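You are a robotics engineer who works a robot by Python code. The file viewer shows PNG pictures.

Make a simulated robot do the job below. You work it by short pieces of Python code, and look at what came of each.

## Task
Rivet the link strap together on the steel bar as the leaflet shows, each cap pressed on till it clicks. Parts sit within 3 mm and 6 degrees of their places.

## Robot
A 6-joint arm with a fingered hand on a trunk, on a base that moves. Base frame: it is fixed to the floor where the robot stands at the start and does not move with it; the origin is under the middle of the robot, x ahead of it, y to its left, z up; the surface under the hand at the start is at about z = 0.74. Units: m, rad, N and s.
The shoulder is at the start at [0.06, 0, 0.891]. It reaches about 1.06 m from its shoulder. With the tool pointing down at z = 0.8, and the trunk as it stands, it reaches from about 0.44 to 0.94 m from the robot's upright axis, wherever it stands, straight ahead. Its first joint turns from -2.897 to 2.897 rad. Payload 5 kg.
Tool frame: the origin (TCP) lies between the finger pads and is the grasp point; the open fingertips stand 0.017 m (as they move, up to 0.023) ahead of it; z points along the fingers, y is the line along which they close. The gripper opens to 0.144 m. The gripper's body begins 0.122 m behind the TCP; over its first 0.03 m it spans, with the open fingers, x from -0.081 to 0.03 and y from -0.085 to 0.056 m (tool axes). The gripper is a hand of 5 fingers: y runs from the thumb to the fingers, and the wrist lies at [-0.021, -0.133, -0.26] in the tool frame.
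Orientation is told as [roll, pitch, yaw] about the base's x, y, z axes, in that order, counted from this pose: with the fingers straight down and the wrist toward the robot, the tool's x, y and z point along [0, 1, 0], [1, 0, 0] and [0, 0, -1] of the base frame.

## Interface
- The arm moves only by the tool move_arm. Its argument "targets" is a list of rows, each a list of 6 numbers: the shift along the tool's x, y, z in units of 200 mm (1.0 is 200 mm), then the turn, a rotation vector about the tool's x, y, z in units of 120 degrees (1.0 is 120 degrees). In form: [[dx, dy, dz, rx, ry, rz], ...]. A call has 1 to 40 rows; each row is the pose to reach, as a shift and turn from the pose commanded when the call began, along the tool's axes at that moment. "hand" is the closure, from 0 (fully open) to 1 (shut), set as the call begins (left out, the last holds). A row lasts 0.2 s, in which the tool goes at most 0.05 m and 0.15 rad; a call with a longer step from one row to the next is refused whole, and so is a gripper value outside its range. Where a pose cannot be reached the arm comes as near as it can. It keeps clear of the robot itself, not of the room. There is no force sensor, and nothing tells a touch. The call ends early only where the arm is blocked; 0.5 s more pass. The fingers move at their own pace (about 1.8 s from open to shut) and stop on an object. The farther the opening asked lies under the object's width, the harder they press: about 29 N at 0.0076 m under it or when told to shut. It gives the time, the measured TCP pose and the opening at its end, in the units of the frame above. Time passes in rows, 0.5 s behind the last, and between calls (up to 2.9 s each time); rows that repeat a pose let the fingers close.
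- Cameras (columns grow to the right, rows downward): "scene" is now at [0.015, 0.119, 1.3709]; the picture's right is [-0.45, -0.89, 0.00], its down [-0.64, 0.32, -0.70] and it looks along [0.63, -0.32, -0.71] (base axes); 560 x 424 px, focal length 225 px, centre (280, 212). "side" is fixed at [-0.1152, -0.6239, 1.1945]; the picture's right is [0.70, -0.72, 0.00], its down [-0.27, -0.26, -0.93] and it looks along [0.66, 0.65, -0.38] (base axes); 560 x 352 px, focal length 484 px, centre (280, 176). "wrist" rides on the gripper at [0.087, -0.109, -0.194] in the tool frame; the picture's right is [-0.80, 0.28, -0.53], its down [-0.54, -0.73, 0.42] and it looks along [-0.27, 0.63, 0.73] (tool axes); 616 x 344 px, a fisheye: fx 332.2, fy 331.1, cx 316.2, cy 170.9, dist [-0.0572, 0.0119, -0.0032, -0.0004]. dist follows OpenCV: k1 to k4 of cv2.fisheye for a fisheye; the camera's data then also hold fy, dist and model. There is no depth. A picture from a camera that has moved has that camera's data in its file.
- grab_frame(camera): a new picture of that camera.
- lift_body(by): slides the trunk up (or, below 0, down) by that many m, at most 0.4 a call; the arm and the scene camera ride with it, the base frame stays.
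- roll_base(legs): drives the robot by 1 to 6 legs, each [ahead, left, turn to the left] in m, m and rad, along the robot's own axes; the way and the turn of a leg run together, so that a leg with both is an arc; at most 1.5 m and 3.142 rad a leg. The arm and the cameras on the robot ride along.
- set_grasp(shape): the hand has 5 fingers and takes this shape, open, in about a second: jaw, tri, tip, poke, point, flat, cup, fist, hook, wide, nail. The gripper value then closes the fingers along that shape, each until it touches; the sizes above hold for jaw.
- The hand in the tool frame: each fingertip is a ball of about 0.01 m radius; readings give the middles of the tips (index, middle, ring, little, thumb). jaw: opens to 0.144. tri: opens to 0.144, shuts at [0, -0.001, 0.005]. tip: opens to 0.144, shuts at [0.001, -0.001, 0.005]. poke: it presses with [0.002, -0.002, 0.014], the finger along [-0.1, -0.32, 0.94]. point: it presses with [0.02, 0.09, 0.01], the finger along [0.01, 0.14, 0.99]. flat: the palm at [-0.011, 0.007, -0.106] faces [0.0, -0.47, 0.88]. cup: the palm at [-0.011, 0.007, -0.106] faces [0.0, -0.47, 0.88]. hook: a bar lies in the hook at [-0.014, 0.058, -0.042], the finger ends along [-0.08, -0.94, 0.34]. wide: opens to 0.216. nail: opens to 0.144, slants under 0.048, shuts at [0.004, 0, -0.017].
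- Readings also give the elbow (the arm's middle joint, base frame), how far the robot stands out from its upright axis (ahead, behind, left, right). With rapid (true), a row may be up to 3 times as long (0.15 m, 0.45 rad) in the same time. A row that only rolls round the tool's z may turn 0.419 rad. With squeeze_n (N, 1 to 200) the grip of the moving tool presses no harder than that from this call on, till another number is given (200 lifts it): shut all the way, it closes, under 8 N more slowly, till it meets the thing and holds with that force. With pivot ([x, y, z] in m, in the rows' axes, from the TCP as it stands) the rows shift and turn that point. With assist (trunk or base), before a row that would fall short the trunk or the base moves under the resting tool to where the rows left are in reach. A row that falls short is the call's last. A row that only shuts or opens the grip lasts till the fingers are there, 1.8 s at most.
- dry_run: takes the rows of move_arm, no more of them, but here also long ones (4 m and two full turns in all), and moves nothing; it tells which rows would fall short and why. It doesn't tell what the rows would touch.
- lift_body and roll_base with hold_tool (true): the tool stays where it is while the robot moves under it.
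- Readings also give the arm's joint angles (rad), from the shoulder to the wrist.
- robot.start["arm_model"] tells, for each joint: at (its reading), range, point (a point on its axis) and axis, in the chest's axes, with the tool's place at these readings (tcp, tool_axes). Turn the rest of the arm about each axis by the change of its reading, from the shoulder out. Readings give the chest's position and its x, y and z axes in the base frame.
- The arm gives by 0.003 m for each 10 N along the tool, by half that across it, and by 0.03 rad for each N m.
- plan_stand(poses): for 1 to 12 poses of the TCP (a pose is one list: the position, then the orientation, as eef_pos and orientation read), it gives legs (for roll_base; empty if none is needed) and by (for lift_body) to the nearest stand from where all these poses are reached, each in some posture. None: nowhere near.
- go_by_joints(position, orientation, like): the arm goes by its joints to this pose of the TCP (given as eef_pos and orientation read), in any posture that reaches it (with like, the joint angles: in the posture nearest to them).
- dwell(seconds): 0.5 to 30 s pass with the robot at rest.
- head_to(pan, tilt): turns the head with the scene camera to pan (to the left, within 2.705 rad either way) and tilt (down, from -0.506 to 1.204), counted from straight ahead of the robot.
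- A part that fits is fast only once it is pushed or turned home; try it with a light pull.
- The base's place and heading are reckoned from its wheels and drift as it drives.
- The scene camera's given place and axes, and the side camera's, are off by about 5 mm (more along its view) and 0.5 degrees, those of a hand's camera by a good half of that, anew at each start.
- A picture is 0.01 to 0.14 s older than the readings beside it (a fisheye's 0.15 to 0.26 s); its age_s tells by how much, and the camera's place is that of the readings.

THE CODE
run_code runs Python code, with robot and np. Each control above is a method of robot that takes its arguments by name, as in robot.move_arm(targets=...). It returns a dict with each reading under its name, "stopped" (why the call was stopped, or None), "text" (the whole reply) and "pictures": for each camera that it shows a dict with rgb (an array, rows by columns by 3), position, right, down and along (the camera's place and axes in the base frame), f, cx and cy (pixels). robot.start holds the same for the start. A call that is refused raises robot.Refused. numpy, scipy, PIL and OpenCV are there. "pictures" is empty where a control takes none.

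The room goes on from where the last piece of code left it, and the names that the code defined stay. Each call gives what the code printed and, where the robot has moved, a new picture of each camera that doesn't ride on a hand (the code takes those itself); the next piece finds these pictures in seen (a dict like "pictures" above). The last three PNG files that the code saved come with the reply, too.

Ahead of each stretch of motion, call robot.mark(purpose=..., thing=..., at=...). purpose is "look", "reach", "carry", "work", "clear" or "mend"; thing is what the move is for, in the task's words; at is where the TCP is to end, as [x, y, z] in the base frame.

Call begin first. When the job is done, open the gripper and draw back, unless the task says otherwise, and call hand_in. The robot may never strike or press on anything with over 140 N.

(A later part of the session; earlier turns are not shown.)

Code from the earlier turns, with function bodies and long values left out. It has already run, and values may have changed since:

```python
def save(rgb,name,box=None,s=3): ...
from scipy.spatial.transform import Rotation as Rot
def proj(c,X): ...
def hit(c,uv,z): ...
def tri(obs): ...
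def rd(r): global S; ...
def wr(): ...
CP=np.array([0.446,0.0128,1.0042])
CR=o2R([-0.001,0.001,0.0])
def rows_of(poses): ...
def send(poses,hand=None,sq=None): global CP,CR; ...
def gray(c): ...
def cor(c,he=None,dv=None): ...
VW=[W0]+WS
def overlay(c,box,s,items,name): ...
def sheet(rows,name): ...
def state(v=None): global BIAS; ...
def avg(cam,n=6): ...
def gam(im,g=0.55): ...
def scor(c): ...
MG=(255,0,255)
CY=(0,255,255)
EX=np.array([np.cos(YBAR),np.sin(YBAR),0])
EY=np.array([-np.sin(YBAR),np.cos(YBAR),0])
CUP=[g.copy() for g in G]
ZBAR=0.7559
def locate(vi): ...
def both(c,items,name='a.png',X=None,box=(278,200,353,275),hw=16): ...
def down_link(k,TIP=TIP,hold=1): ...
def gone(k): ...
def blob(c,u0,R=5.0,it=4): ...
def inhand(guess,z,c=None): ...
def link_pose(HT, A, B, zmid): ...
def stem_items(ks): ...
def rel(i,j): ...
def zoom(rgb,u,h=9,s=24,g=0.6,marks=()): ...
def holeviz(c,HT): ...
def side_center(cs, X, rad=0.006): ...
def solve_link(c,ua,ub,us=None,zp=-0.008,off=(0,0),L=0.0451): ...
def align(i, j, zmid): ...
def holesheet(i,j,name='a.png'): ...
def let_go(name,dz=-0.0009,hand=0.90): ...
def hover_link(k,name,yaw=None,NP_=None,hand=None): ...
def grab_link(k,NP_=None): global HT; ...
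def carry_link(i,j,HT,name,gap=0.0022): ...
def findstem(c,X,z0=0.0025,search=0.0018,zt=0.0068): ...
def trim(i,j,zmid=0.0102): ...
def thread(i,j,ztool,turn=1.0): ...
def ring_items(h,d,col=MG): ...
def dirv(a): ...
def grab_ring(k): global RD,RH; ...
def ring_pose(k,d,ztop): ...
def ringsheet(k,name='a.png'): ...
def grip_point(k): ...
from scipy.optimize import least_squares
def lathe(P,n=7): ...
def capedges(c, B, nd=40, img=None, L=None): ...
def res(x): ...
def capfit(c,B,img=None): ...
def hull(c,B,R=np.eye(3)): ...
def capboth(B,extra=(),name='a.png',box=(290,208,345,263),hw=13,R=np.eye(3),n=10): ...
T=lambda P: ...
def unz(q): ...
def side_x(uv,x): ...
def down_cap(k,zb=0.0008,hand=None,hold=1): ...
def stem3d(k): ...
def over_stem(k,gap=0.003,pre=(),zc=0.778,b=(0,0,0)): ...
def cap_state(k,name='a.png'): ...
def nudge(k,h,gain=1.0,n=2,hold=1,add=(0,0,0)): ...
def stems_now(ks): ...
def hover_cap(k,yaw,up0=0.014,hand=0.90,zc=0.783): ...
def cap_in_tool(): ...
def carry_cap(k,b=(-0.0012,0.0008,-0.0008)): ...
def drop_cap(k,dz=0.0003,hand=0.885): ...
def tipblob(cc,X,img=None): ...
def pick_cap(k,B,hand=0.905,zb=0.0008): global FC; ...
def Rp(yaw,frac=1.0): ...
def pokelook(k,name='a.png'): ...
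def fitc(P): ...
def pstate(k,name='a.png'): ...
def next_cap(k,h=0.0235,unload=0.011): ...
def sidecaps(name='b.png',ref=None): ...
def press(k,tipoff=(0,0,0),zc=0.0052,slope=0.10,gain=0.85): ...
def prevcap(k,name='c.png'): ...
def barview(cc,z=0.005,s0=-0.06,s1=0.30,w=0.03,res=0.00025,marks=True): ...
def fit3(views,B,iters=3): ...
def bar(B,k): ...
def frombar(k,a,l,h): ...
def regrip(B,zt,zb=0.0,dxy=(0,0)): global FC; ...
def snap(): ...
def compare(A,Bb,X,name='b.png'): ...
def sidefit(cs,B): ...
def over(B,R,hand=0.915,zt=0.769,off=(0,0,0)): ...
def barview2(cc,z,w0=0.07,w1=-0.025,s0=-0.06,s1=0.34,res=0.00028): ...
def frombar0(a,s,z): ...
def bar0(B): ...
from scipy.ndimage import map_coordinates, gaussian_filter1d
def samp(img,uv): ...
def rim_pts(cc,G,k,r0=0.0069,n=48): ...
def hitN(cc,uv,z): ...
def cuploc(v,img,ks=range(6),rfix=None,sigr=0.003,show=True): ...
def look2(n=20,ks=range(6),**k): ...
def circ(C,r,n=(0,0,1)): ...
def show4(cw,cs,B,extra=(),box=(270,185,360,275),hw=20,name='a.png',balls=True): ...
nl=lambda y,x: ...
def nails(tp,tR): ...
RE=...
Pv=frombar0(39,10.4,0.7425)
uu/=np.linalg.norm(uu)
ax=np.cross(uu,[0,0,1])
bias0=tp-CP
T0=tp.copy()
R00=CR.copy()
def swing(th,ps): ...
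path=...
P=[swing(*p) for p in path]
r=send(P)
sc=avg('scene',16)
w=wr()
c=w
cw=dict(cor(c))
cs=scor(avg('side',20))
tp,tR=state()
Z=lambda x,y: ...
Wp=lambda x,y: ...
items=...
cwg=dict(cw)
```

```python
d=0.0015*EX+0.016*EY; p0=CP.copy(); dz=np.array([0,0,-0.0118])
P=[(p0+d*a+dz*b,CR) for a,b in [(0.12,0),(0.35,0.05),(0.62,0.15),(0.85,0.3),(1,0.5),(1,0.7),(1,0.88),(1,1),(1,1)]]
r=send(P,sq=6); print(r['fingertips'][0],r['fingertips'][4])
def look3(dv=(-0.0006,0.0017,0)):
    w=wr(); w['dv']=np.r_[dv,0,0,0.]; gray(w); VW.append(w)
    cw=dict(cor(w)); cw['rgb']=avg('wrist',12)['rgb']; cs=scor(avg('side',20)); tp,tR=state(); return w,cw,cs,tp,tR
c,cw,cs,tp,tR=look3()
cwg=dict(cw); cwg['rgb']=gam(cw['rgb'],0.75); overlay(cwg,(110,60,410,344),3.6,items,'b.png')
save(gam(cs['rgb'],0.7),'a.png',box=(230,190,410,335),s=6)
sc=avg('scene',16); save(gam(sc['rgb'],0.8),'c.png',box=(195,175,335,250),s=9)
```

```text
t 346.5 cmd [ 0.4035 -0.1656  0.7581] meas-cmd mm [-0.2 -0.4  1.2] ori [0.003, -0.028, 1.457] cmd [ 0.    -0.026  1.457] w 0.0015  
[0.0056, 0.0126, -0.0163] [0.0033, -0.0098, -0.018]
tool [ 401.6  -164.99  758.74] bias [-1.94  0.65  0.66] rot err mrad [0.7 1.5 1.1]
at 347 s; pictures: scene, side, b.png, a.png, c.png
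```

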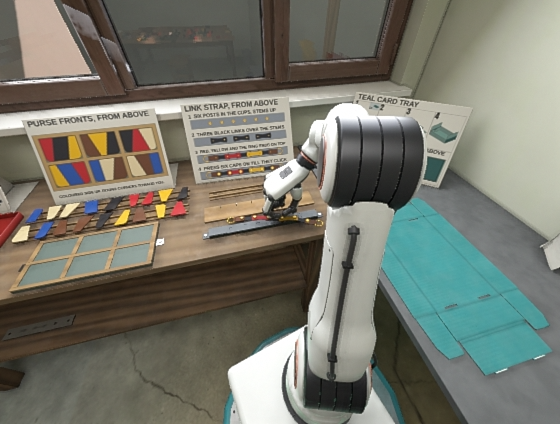

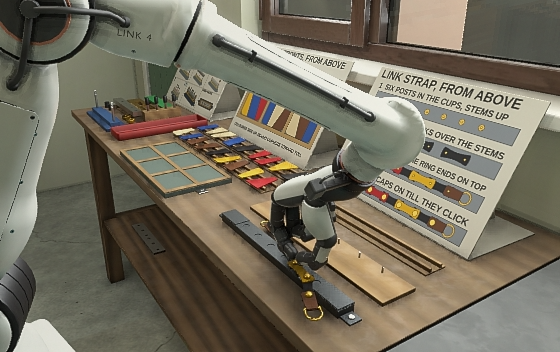

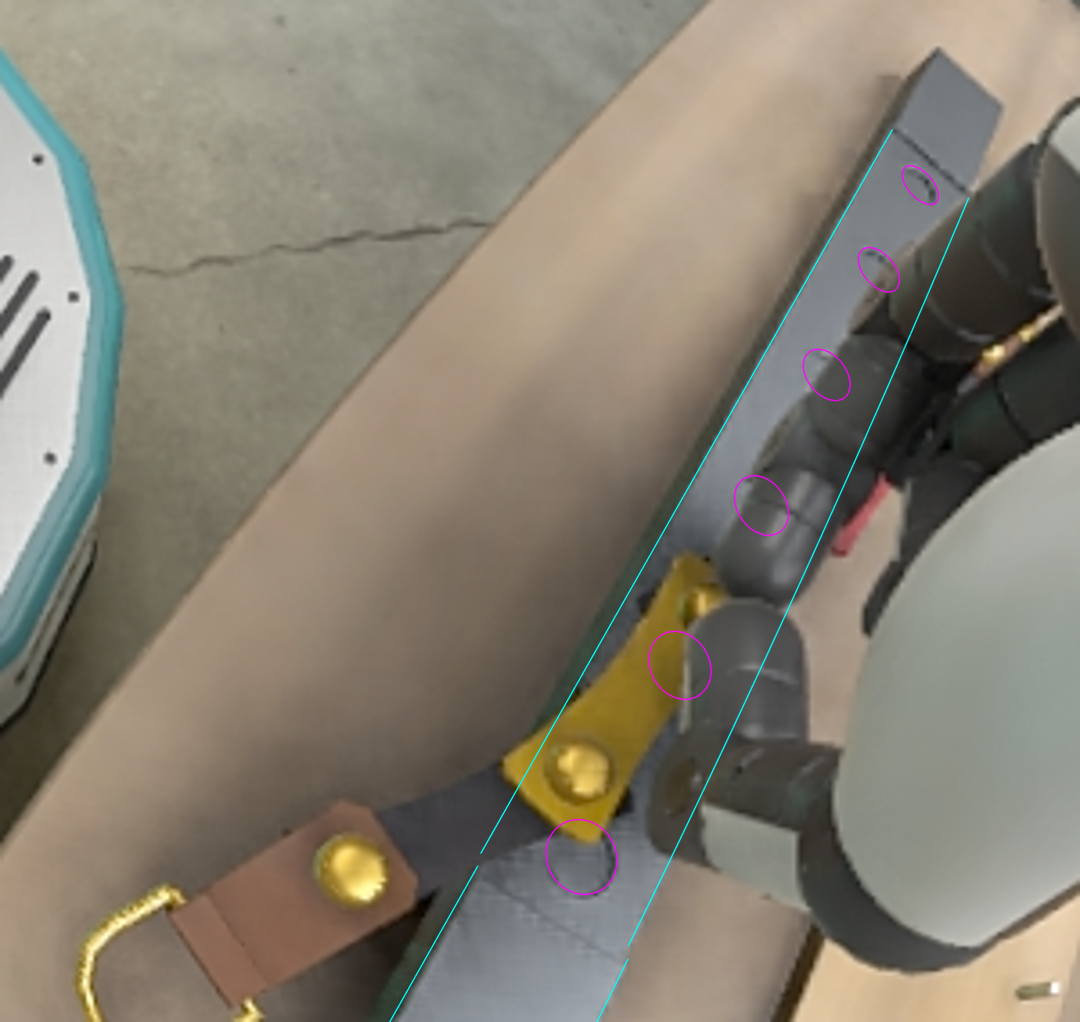

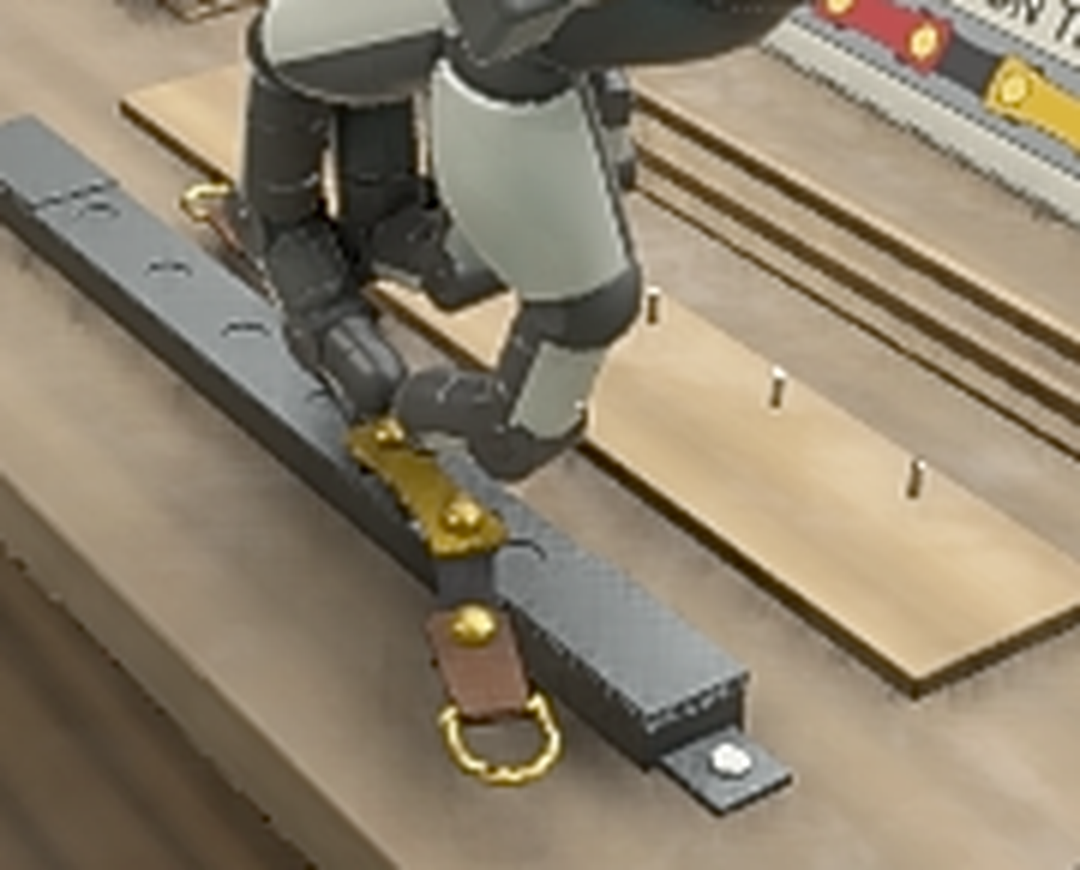

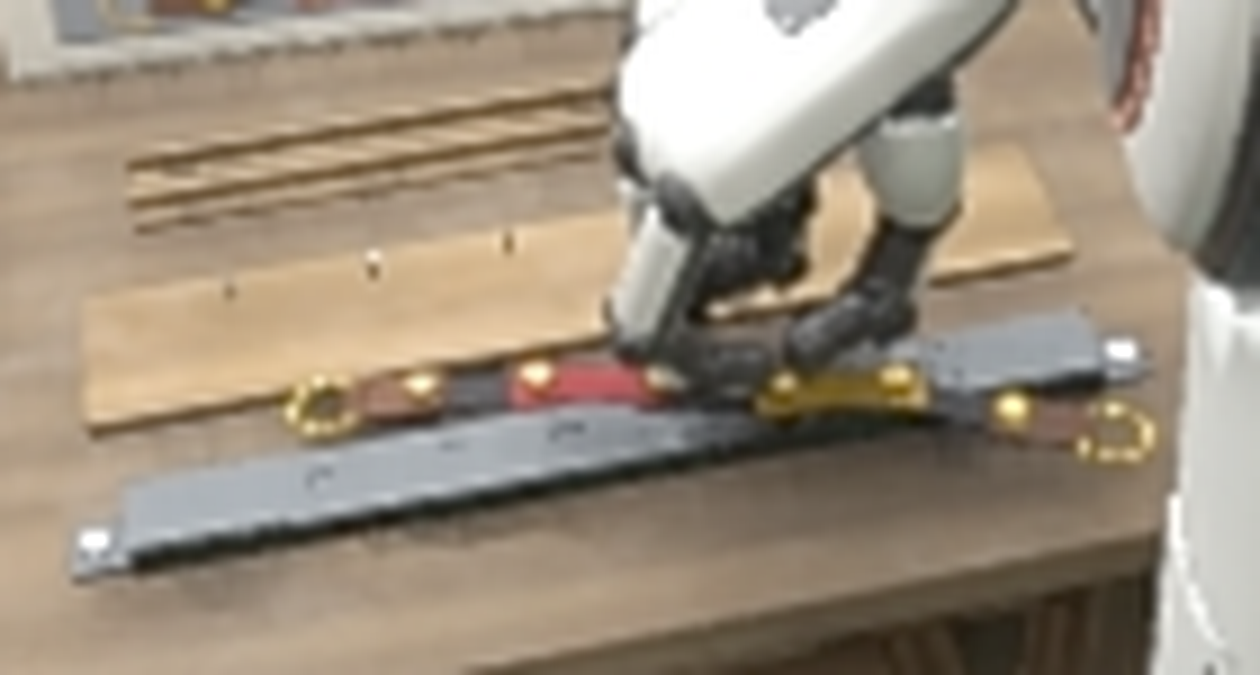

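```python
c,cw,cs,tp,tR=look3(); sc=avg('scene',30)
Z=lambda x,y:np.array([230+x/6-.5,190+y/6-.5+0.3]); Wp=lambda x,y:np.array([110+x/3.6-.5,60+y/3.6-.5]); Sc=lambda x,y:np.array([195+x/9-.5,175+y/9-.5])
ref={}
for n,a,b,s_ in [('cap4',np.array([306.5,230.5]),Z(390,437),Sc(785,385)),('cap5',Wp(580,770),Z(462,516),Sc(897,378)),('cap6',Wp(353,870),Z(473,623),Sc(1012,408)),('ring near root',Wp(168,895),Z(446,715),Sc(1083,450)),('yellow corner',Wp(503,768),Z(432,553),None)]:
    X,e=tri([(cw,a),(cs,b)]); ref[n]=X; print(n,bar0(X),e,'tool',np.round(tR.T@(X-tp)*1000,1), None if s_ is None else np.round(s_-proj(sc,X),2))
print('screws',np.round(Sc(95,540)-proj(sc,frombar0(0,-86,0.746)),2),np.round(Sc(1122,350)-proj(sc,frombar0(0,310,0.746)),2), 'cups',[np.round(Sc(*u)-proj(sc,np.r_[CUP[k][:2],ZBAR]),2) for k,u in ((0,(326,478)),(2,(570,436)))])
save(gam(sc['rgb'],0.8),'c.png',box=(220,200,290,235),s=18)
save(gam(cs['rgb'],0.7),'a.png',box=(250,212,290,245),s=26)
save(gam(cw['rgb'],0.7),'b.png',box=(335,130,415,225),s=10)
```

```text
tool [ 401.6  -164.99  758.74] bias [-1.94  0.65  0.66] rot err mrad [0.7 1.5 1.1]
cap4 [ -1.94 170.62 763.31] [array([-0.15, -0.65]), array([0.28, 0.07])] tool [ 7.3  2.4 -4.5] [0.68 0.83]
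cap5 [-10.54 215.13 766.15] [array([0.07, 0.18]), array([-0.08, -0.01])] tool [ 21.  -40.7  -8.5] [-0.14  1.09]
cap6 [-34.67 252.93 765.18] [array([0.19, 0.47]), array([-0.2 , -0.01])] tool [ 49.3 -75.5  -8.4] [-0.13  1.1 ]
ring near root [-56.75 273.44 760.04] [array([-0.12, -0.34]), array([0.14, 0.01])] tool [ 73.6 -93.5  -3.7] [-0.07  1.07]
yellow corner [-22.49 220.77 762.29] [array([-0.6 , -1.71]), array([0.73, 0.08])] tool [ 33.5 -45.   -4.7] None
screws [-0.04  1.43] [0.47 0.7 ] cups [array([-0.27,  1.2 ]), array([0.09, 1.33])]
at 347 s; pictures: c.png, a.png, b.png
```

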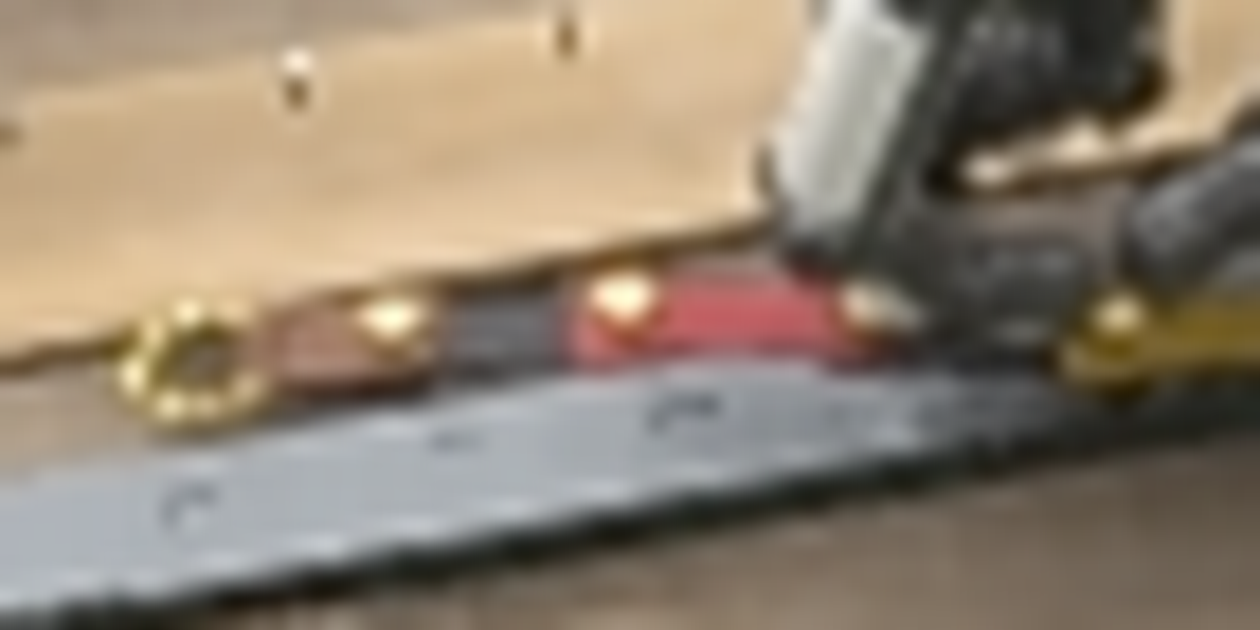

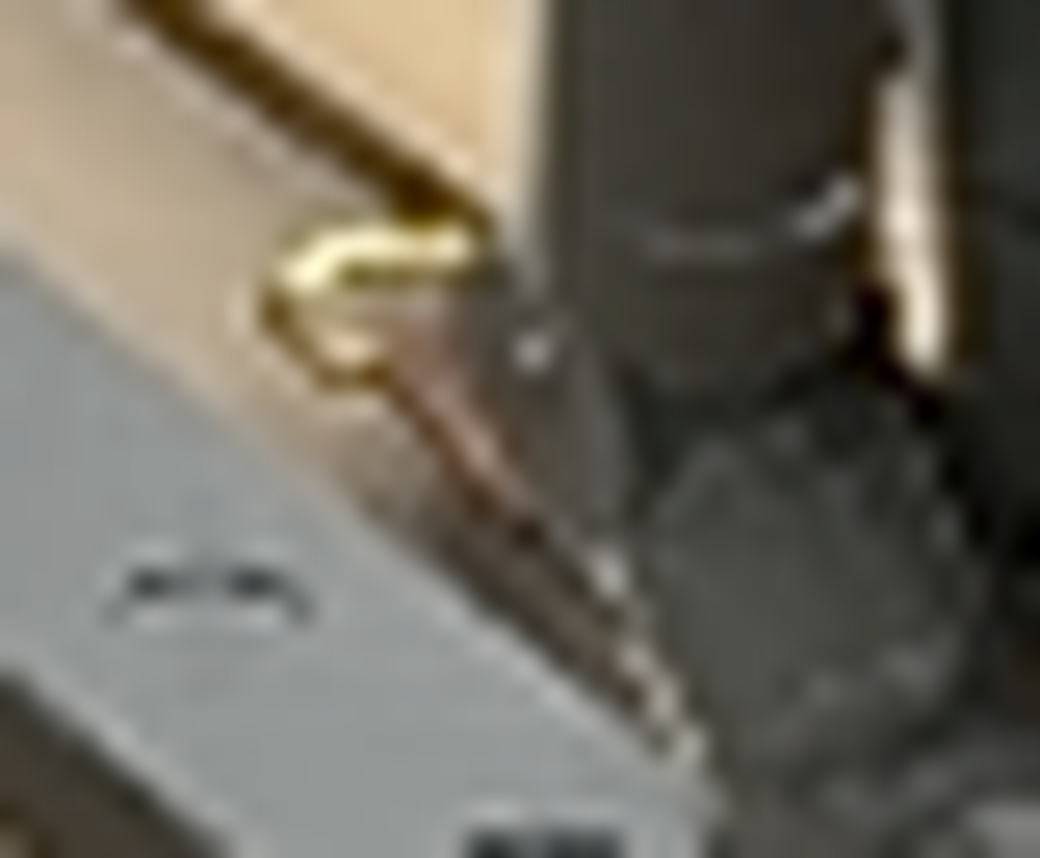

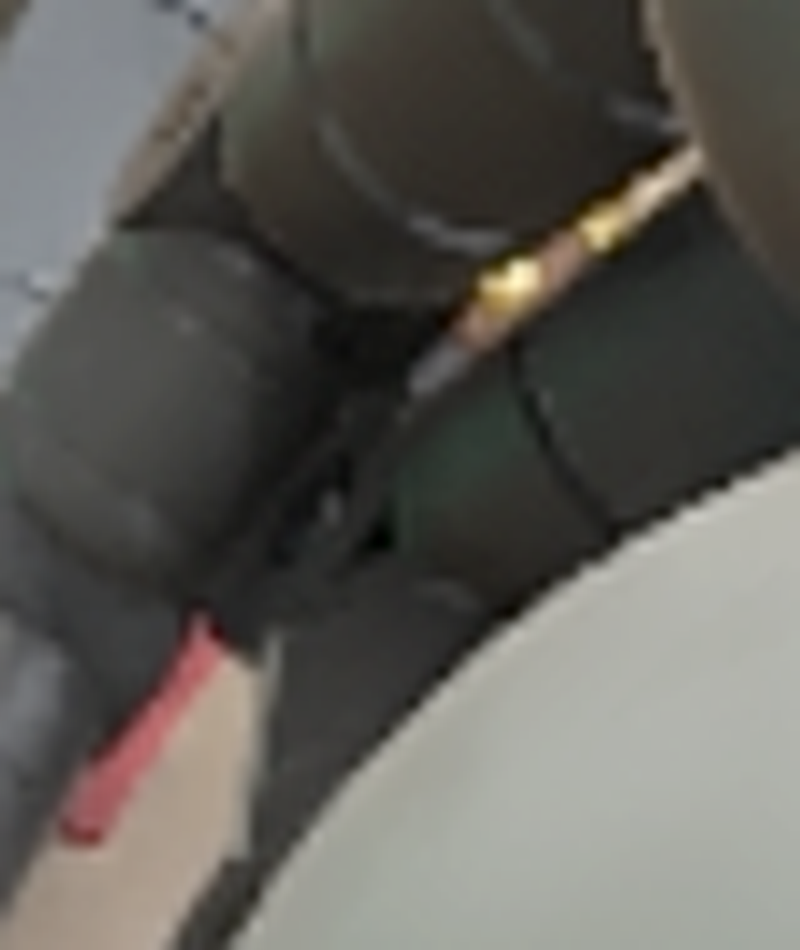

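```python
Sc=lambda x,y:np.array([220+x/18-.5+0.1,200+y/18-.5-1.15]); Z=lambda x,y:np.array([250+x/26-.5,212+y/26-.5+0.3]); Wp=lambda x,y:np.array([335+x/10-.5,130+y/10-.5])
X,e=tri([(cw,Wp(510,278)),(sc,Sc(393,322))]); print('cap1',bar0(X),e)
X,e=tri([(cs,Z(345,252)),(sc,Sc(128,368))]); print('ring tip',bar0(X),e)
X,e=tri([(cs,Z(365,368)),(sc,Sc(258,398))]); print('ring near root',bar0(X),e)
for z in (0.760,0.763): print('cap2',bar0(hit(sc,Sc(620,298),z)),'cap1',bar0(hit(sc,Sc(393,322),z-0.004)))
print('cap3',bar0(hit(sc,Sc(875,302),0.7655)),'red far right corner',bar0(hit(cw,Wp(85,845),0.7627)))
```

```text
cap1 [ 40.68  38.94 755.17] [array([-1.24,  0.02]), array([-0.14, -0.34])]
ring tip [ 46.81 -12.13 745.99] [array([ 0.21, -0.28]), array([0.03, 0.2 ])]
ring near root [ 32.91  11.65 748.87] [array([-0.39,  0.51]), array([-0.06, -0.36])]
cap2 [ 30.28  82.4  760.  ] cap1 [ 38.14  39.23 756.  ]
cap2 [ 27.38  82.18 763.  ] cap1 [ 35.22  39.25 759.  ]
cap3 [ 12.46 128.94 765.5 ] red far right corner [ 19.23 137.89 762.7 ]
at 347 s; pictures: none, as the robot has not moved
```

```python
A0=(cw['rgb'],cs['rgb'])
r=send([(CP,CR)],hand=0.87); print(r['fingertips'][0],r['fingertips'][4])
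c,cw,cs,tp,tR=look3()
sheet([[zoom(x,(285,250),h=60,s=5,g=0.7) for x in (A0[0],cw['rgb'])]],'b.png')
save(gam(cs['rgb'],0.7),'a.png',box=(230,190,410,335),s=6)
sc=avg('scene',16); save(gam(sc['rgb'],0.8),'c.png',box=(195,175,335,250),s=9)
```

```text
t 348.0 cmd [ 0.4035 -0.1656  0.7581] meas-cmd mm [-0.6 -0.4  1.2] ori [0.005, -0.029, 1.459] cmd [ 0.    -0.026  1.457] w 0.0259  
[0.002, 0.0258, -0.0163] [0.0036, -0.0207, -0.0183]
tool [ 401.19 -164.94  758.82] bias [-2.35  0.7   0.75] rot err mrad [2.2 2.3 1.7]
at 349 s; pictures: scene, side, b.png, a.png, c.png
```

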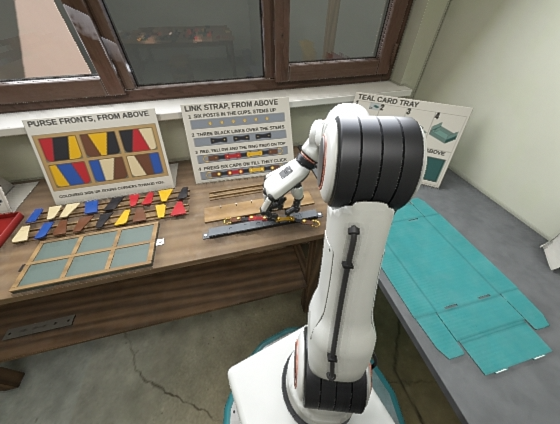

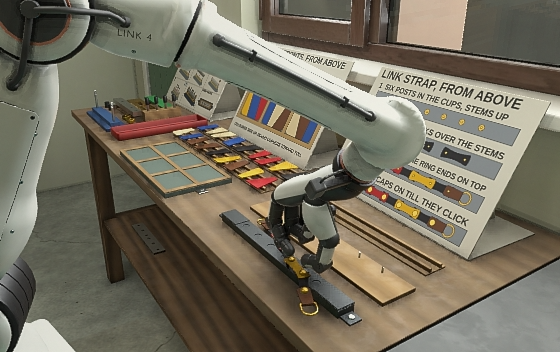

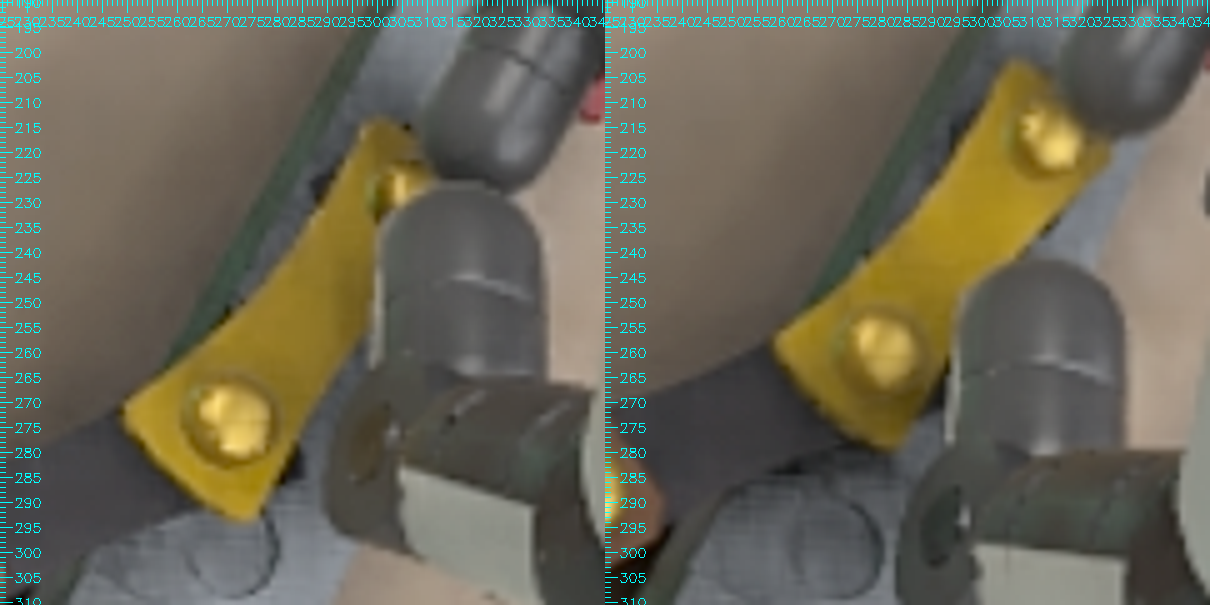

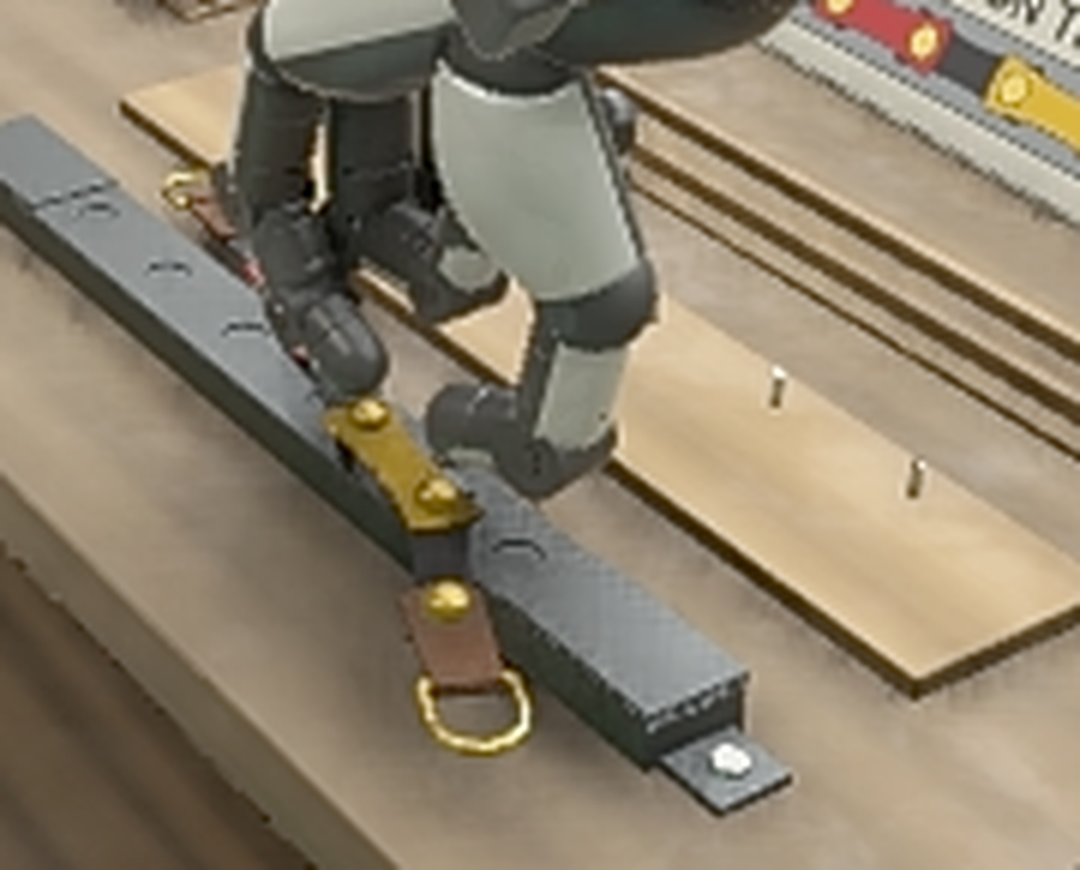

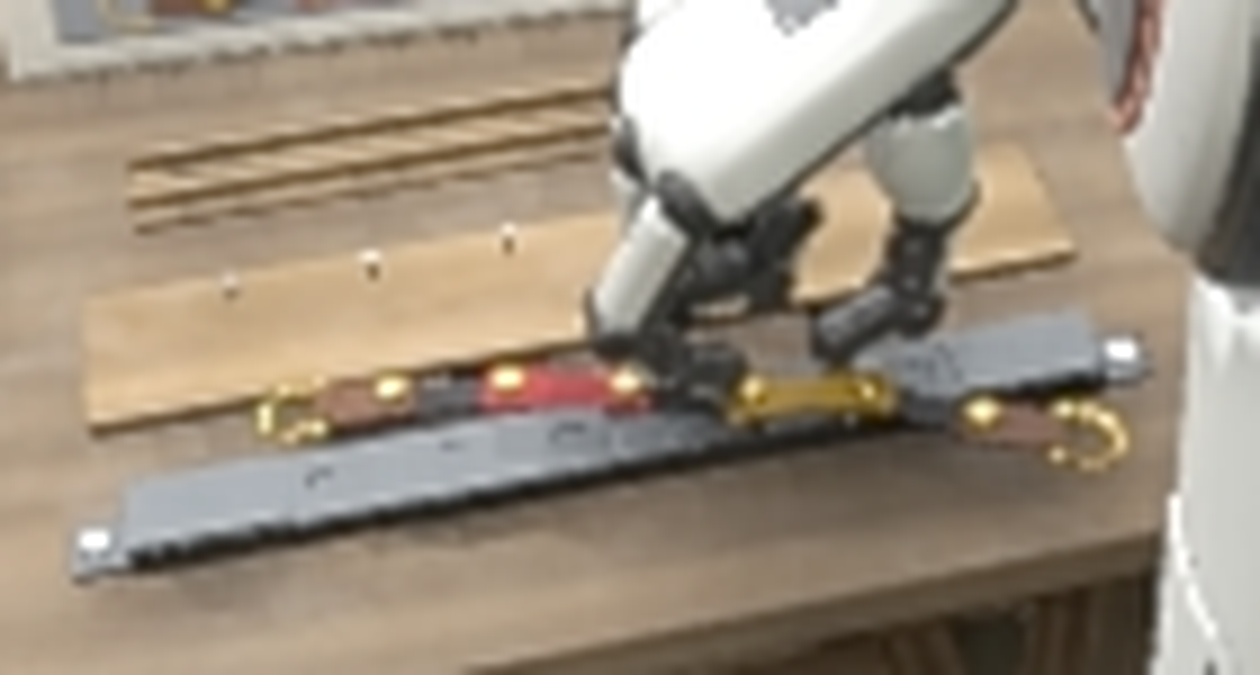

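```python
c,cw,cs,tp,tR=look3()
rr=robot.grab_frame(camera='wrist'); print({k:rr[k] for k in rr if k in ('width','fingertips','eef_pos','t')})
sheet([[zoom(cw['rgb'],(316,216),h=20,s=17,g=0.65)[:690,:690],zoom(cs['rgb'],(291,257),h=11,s=30,g=0.65)[:690,:690]]],'a.png')
sheet([[zoom(cw['rgb'],(280,260),h=20,s=17,g=0.65)[:690,:690],zoom(cs['rgb'],(303,272),h=11,s=30,g=0.65)[:690,:690]]],'b.png')
```

```text
tool [ 401.73 -164.11  759.09] bias [-1.8   1.53  1.01] rot err mrad [ 5.6  2.2 -0.5]
{}
at 349 s; pictures: a.png, b.png
```

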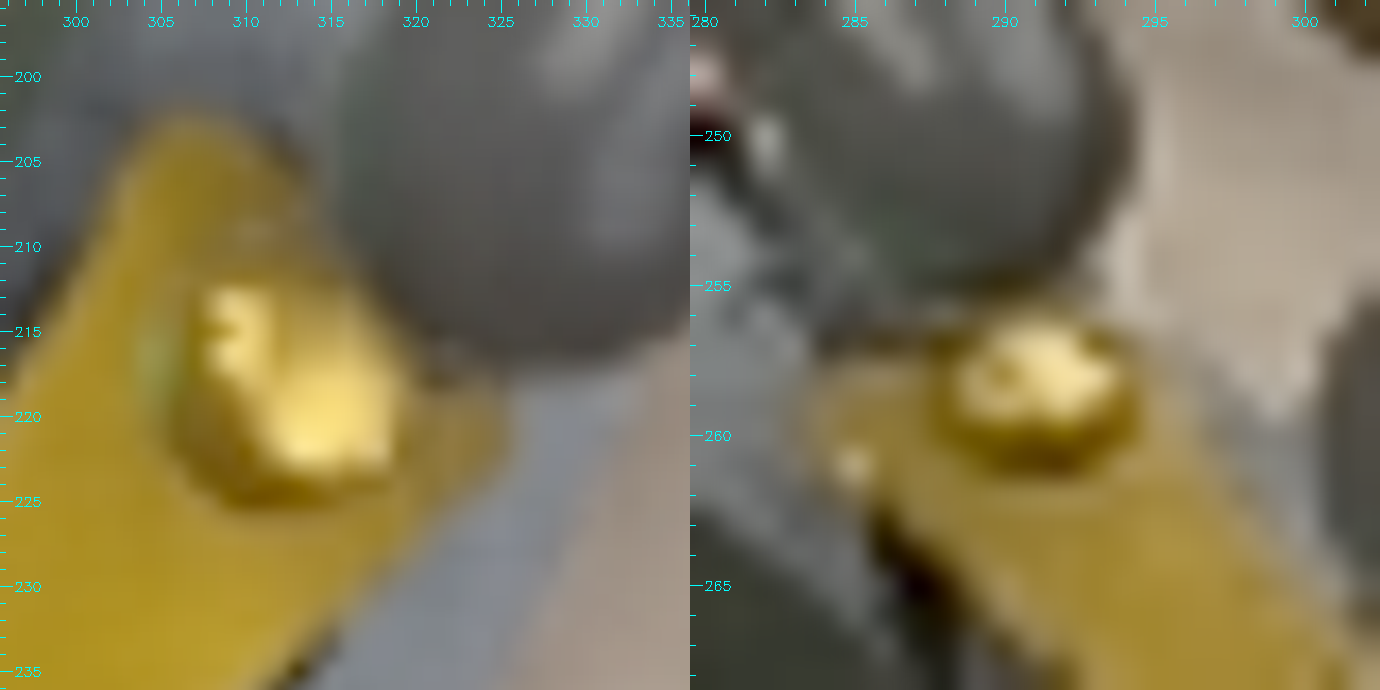

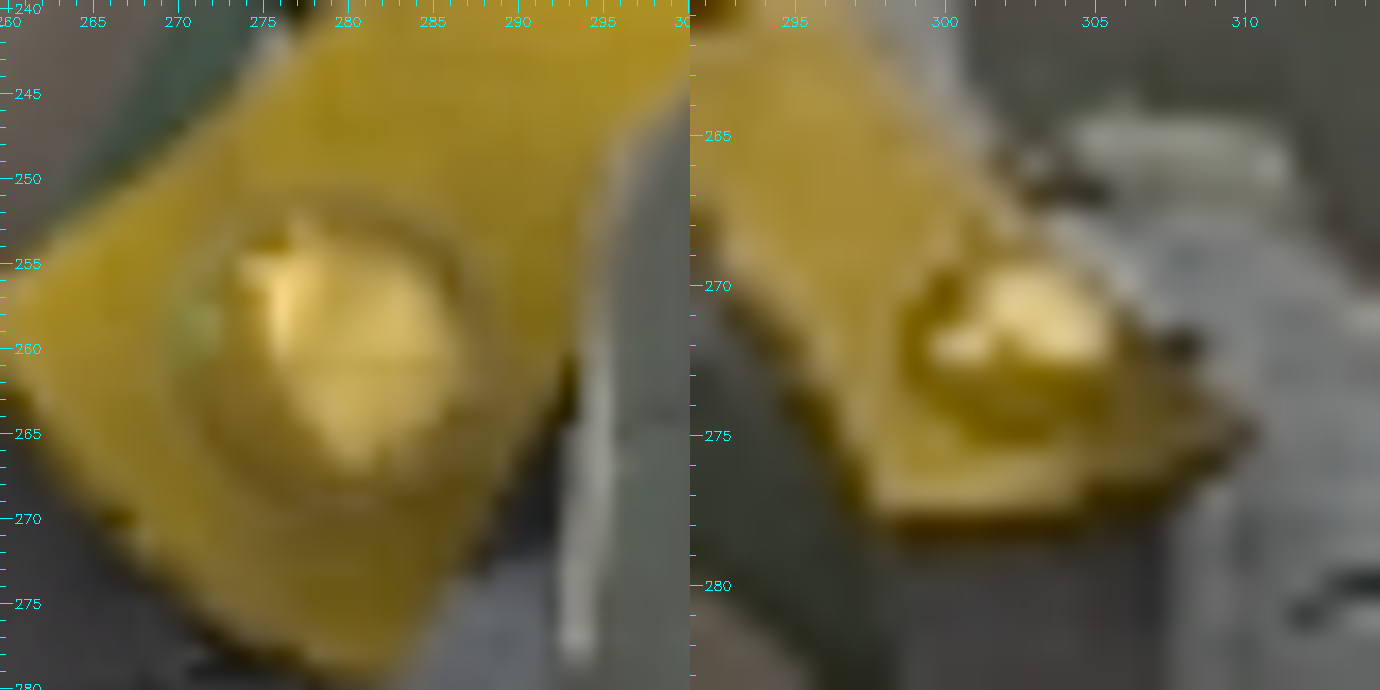

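```python
def edge_pts(cc,G,a,ss,z=ZBAR,sgn=1,w=0.003):
    out=[]; rr=np.arange(-w,w,0.00005)
    for s in ss:
        uv=proj(cc,frombar0(a,s,z)+rr[:,None]*EX); p=samp(G,uv); g=np.gradient(gaussian_filter1d(p,4))*sgn
        i=np.argmax(g[5:-5])+5; out.append((uv[i],g[i],rr[i]))
    return out
def barloc(v,img,ks,edges,sigr=0.003):
    G=img.astype(float).mean(2); Gb=img[...,2].astype(float); d=v['dv'].copy(); sig=np.r_[[0.0013]*3,[sigr]*3]; d0=d.copy()
    for it in range(2):
        cc=cor(v,None,d); O=[(k,np.array([q[0] for q in rim_pts(cc,G,k) if q[1]>0.35 and q[2]>0.2])) for k in ks]; O=[o for o in O if len(o[1])>4]
        E=[(a,z,np.array([q[0] for q in edge_pts(cc,Gb,a,ss,z,sg) if q[1]>0.2])) for a,ss,z,sg in edges]; E=[e for e in E if len(e[2])>2]
        def f(x):
            cc=cor(v,None,x*1e-3)
            return np.concatenate([(np.linalg.norm((hitN(cc,u,ZBAR)-CUP[k])[:,:2],axis=1)-0.007)/0.00035 for k,u in O]+[((hitN(cc,u,z)-CUP[0])@EX-a*1e-3)/0.0005 for a,z,u in E]+[(x*1e-3-d0)/sig])
        g=least_squares(f,d*1e3,loss='soft_l1',f_scale=1.0); d=g.x*1e-3
    v['dv']=d; print('dv',np.round(d*1e3,2),[(k,len(u)) for k,u in O],[len(e[2]) for e in E],'med',round(float(np.median(np.abs(g.fun))),2),'sd',np.round(np.sqrt(np.diag(np.linalg.inv(g.jac.T@g.jac))),2))
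barloc(c,cw['rgb'],[0,5],[(-16,np.arange(-10,130,8),ZBAR,1),(16,np.arange(-10,10,5),ZBAR,-1),(-16,np.arange(250,280,5),ZBAR+.0025,1),(16,np.arange(245,280,5),ZBAR+.0025,-1)])
tp,tR=state(); img=cw['rgb']; cw=dict(cor(c)); cw['rgb']=img
for n,a,b in [('cap4 mid',(312.3,217.5),(291,259.0)),('cap5 mid',(279.3,259.8),(302.3,272.3)),('index ball',(329.2,203.2),(288.2,249.7))]:
    X,e=tri([(cw,np.array(a)),(cs,np.array(b))]); print(n,bar0(X),e,'tool',np.round(tR.T@(X-tp)*1000,1))
print(S['fingertips'][0],S['fingertips'][4],S['width'])
cwg=dict(cw); cwg['rgb']=gam(cw['rgb'],0.75); overlay(cwg,(110,60,410,344),3.6,items,'b.png')
```

```text
dv [-1.17  2.17  0.72 -0.74 -0.35 -1.88] [(0, 20), (5, 21)] [18, 3, 6, 3] med 0.62 sd [0.59 0.38 0.87 2.25 2.77 1.22]
tool [ 401.43 -163.96  759.76] bias [-2.11  1.68  1.69] rot err mrad [ 4.9  1.9 -2.4]
cap4 mid [ -2.08 158.52 764.35] [array([0.15, 0.96]), array([-0.4 , -0.14])] tool [ 5.8 13.5 -4.2]
cap5 mid [ -9.37 201.73 764.77] [array([0.19, 0.56]), array([-0.24, -0.03])] tool [ 17.9 -28.6  -5.8]
index ball [  0.45 147.   775.41] [array([0.03, 0.33]), array([-0.13, -0.06])] tool [  2.   25.  -14.9]
[0.002, 0.0258, -0.0163] [0.0036, -0.0207, -0.0183] 0.0259
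at 349 s; pictures: b.png
```

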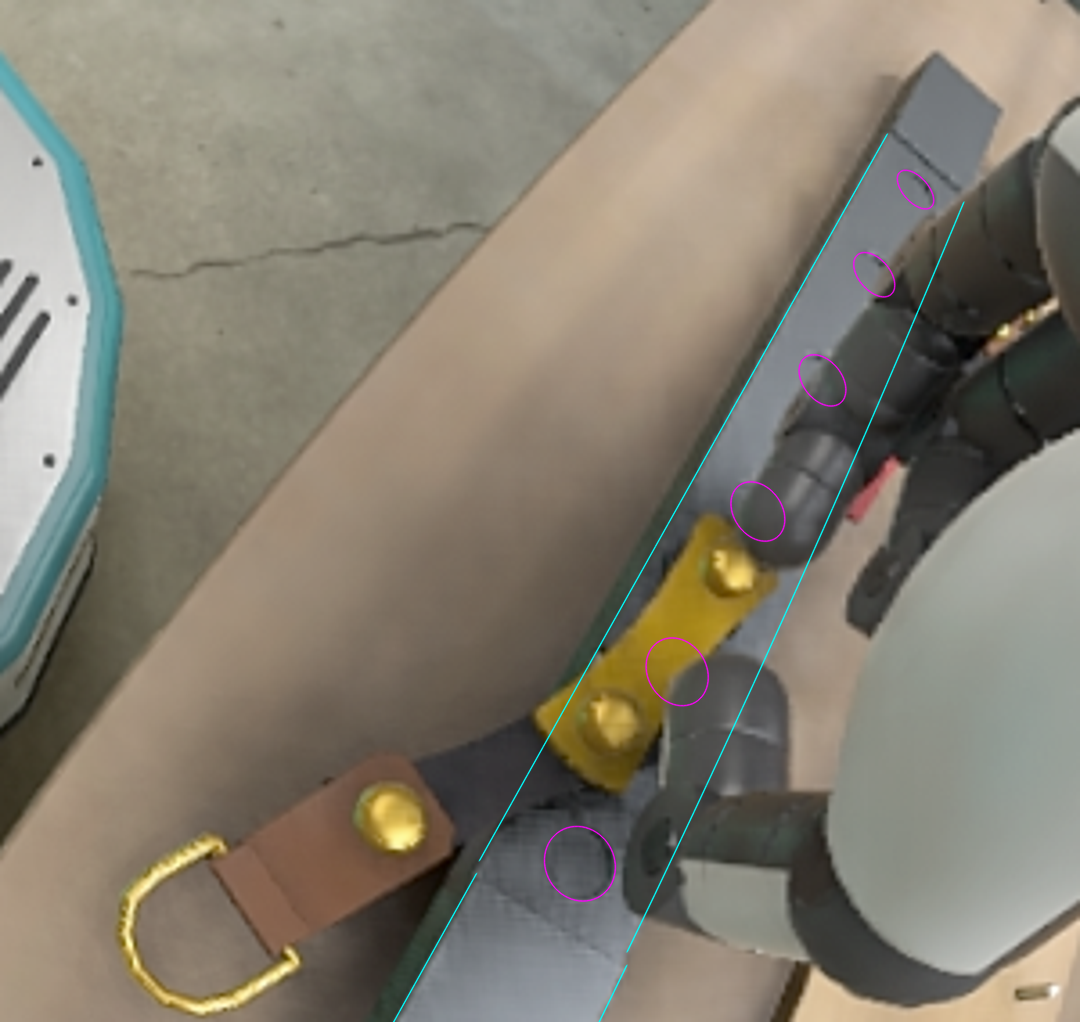

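```python
A0=(cw['rgb'],cs['rgb']); p0=CP.copy(); ey=tR[:,1]*[1,1,0]; dz=np.array([0,0,-0.0026])
robot.mark(purpose='mend',thing='link strap',at=[float(x) for x in p0+dz+ey*0.008])
r=send([(p0+dz*0.6,CR),(p0+dz,CR),(p0+dz,CR),(p0+dz+ey*0.002,CR),(p0+dz+ey*0.005,CR),(p0+dz+ey*0.008,CR)]); print(r['fingertips'][0],r['fingertips'][4])
c,cw,cs,tp,tR=look3()
sheet([[zoom(x,(295,245),h=60,s=5,g=0.7) for x in (A0[0],cw['rgb'])]],'b.png')
sheet([[zoom(x,(297,268),h=30,s=10,g=0.65) for x in (A0[1],cs['rgb'])]],'a.png')
```

```text
t 350.7 cmd [ 0.4045 -0.1577  0.7555] meas-cmd mm [ 1.2 -0.3  2.2] ori [0.003, -0.029, 1.459] cmd [ 0.    -0.026  1.457] w 0.0202  
[0.0041, 0.0205, -0.0167] [0.0036, -0.0207, -0.0183]
tool [ 403.29 -156.25  757.43] bias [-1.17  1.45  1.96] rot err mrad [ 2.9 -0.   0.2]
at 351 s; pictures: scene, side, b.png, a.png
```

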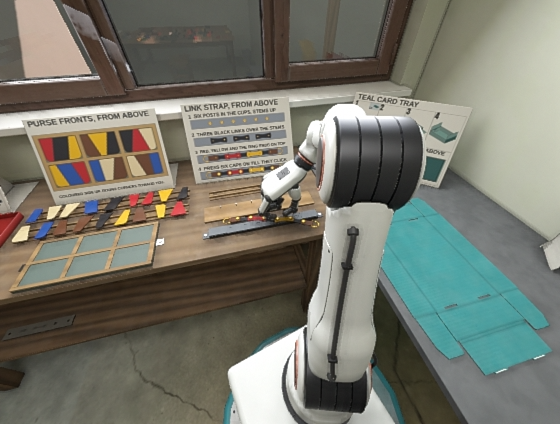

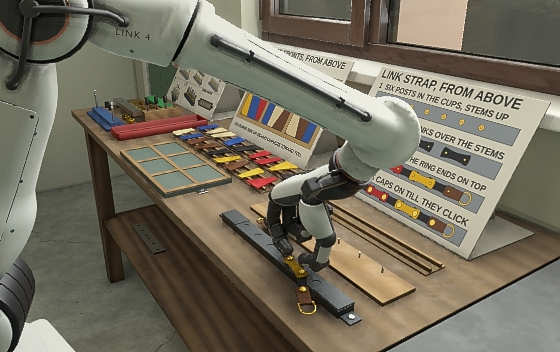

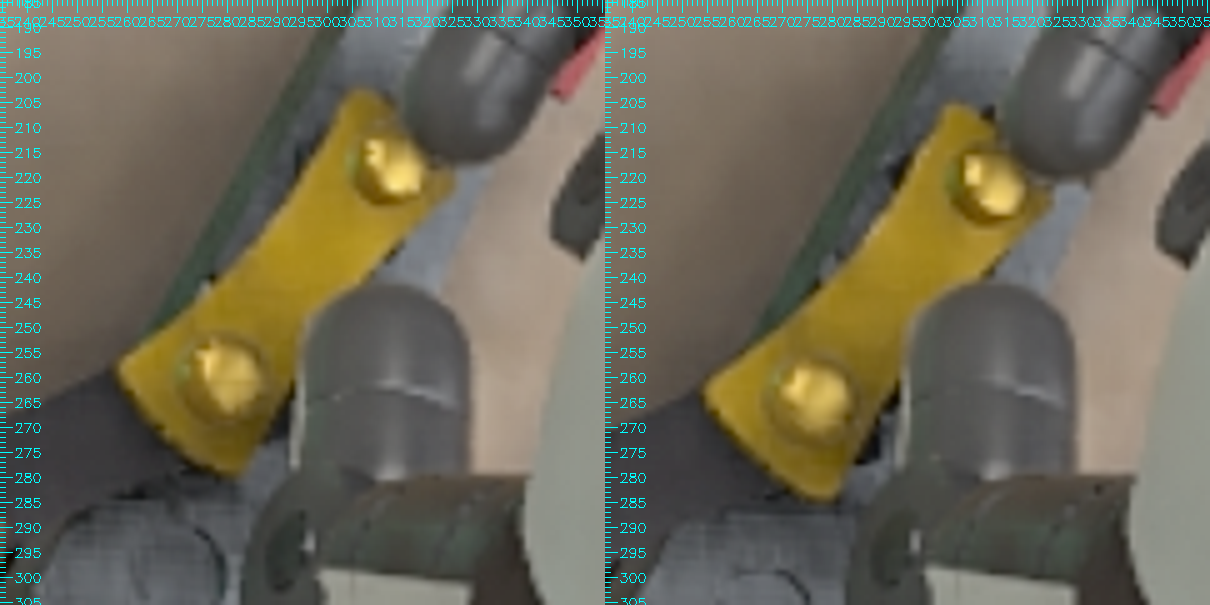

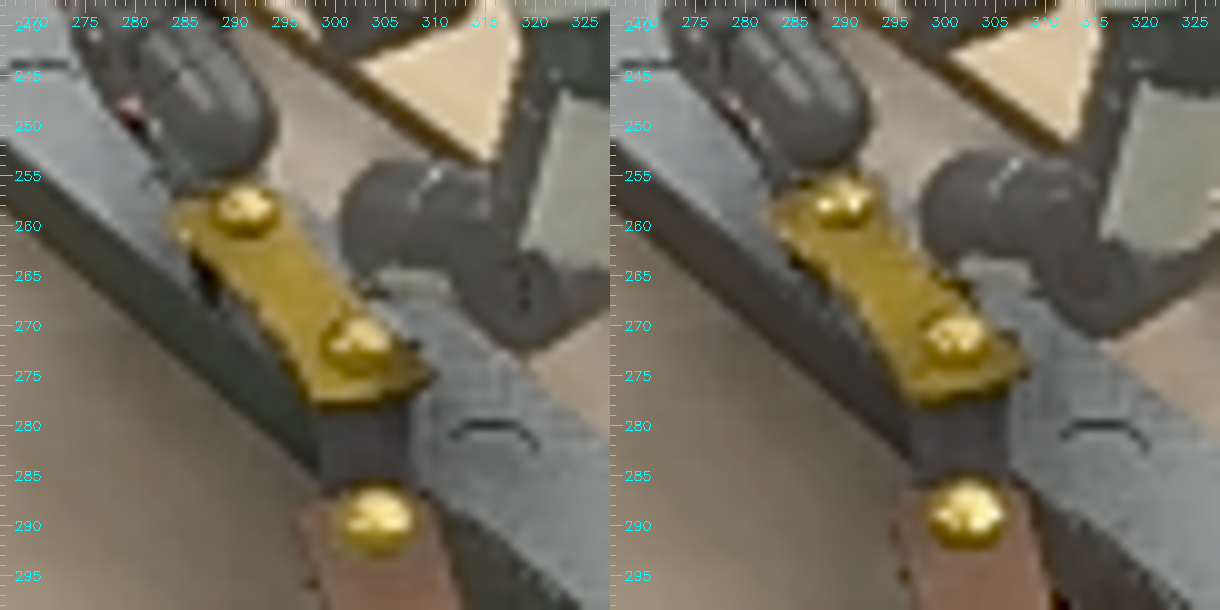

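```python
p0=CP.copy(); ey=tR[:,1]*[1,1,0]
robot.mark(purpose='mend',thing='link strap',at=[float(x) for x in frombar(3,0,0,-0.5)-RE@np.array([0.006,0.001,0])])
r=send([(p0+ey*a+[0,0,0.0007],CR) for a in (0.002,0.005,0.007,0.007,0.007,0.007)],hand=1.0,sq=8); print(r['fingertips'][0],r['fingertips'][4])
c,cw,cs,tp,tR=look3()
sheet([[zoom(x,(295,245),h=60,s=5,g=0.7) for x in (A0[0],cw['rgb'])]],'b.png')
save(gam(cs['rgb'],0.7),'a.png',box=(230,190,410,335),s=6)
sc=avg('scene',16); save(gam(sc['rgb'],0.8),'c.png',box=(195,175,335,250),s=9)
```

```text
t 352.4 cmd [ 0.4053 -0.1507  0.7562] meas-cmd mm [-2.1  0.5  2.3] ori [0.005, -0.029, 1.459] cmd [ 0.    -0.026  1.457] w 0.0125  
[0.0053, 0.0208, -0.0166] [0.003, -0.0103, -0.0177]
tool [ 402.57 -148.32  757.88] bias [-2.69  2.43  1.71] rot err mrad [3.3 3.9 2.8]
at 353 s; pictures: scene, side, b.png, a.png, c.png
```

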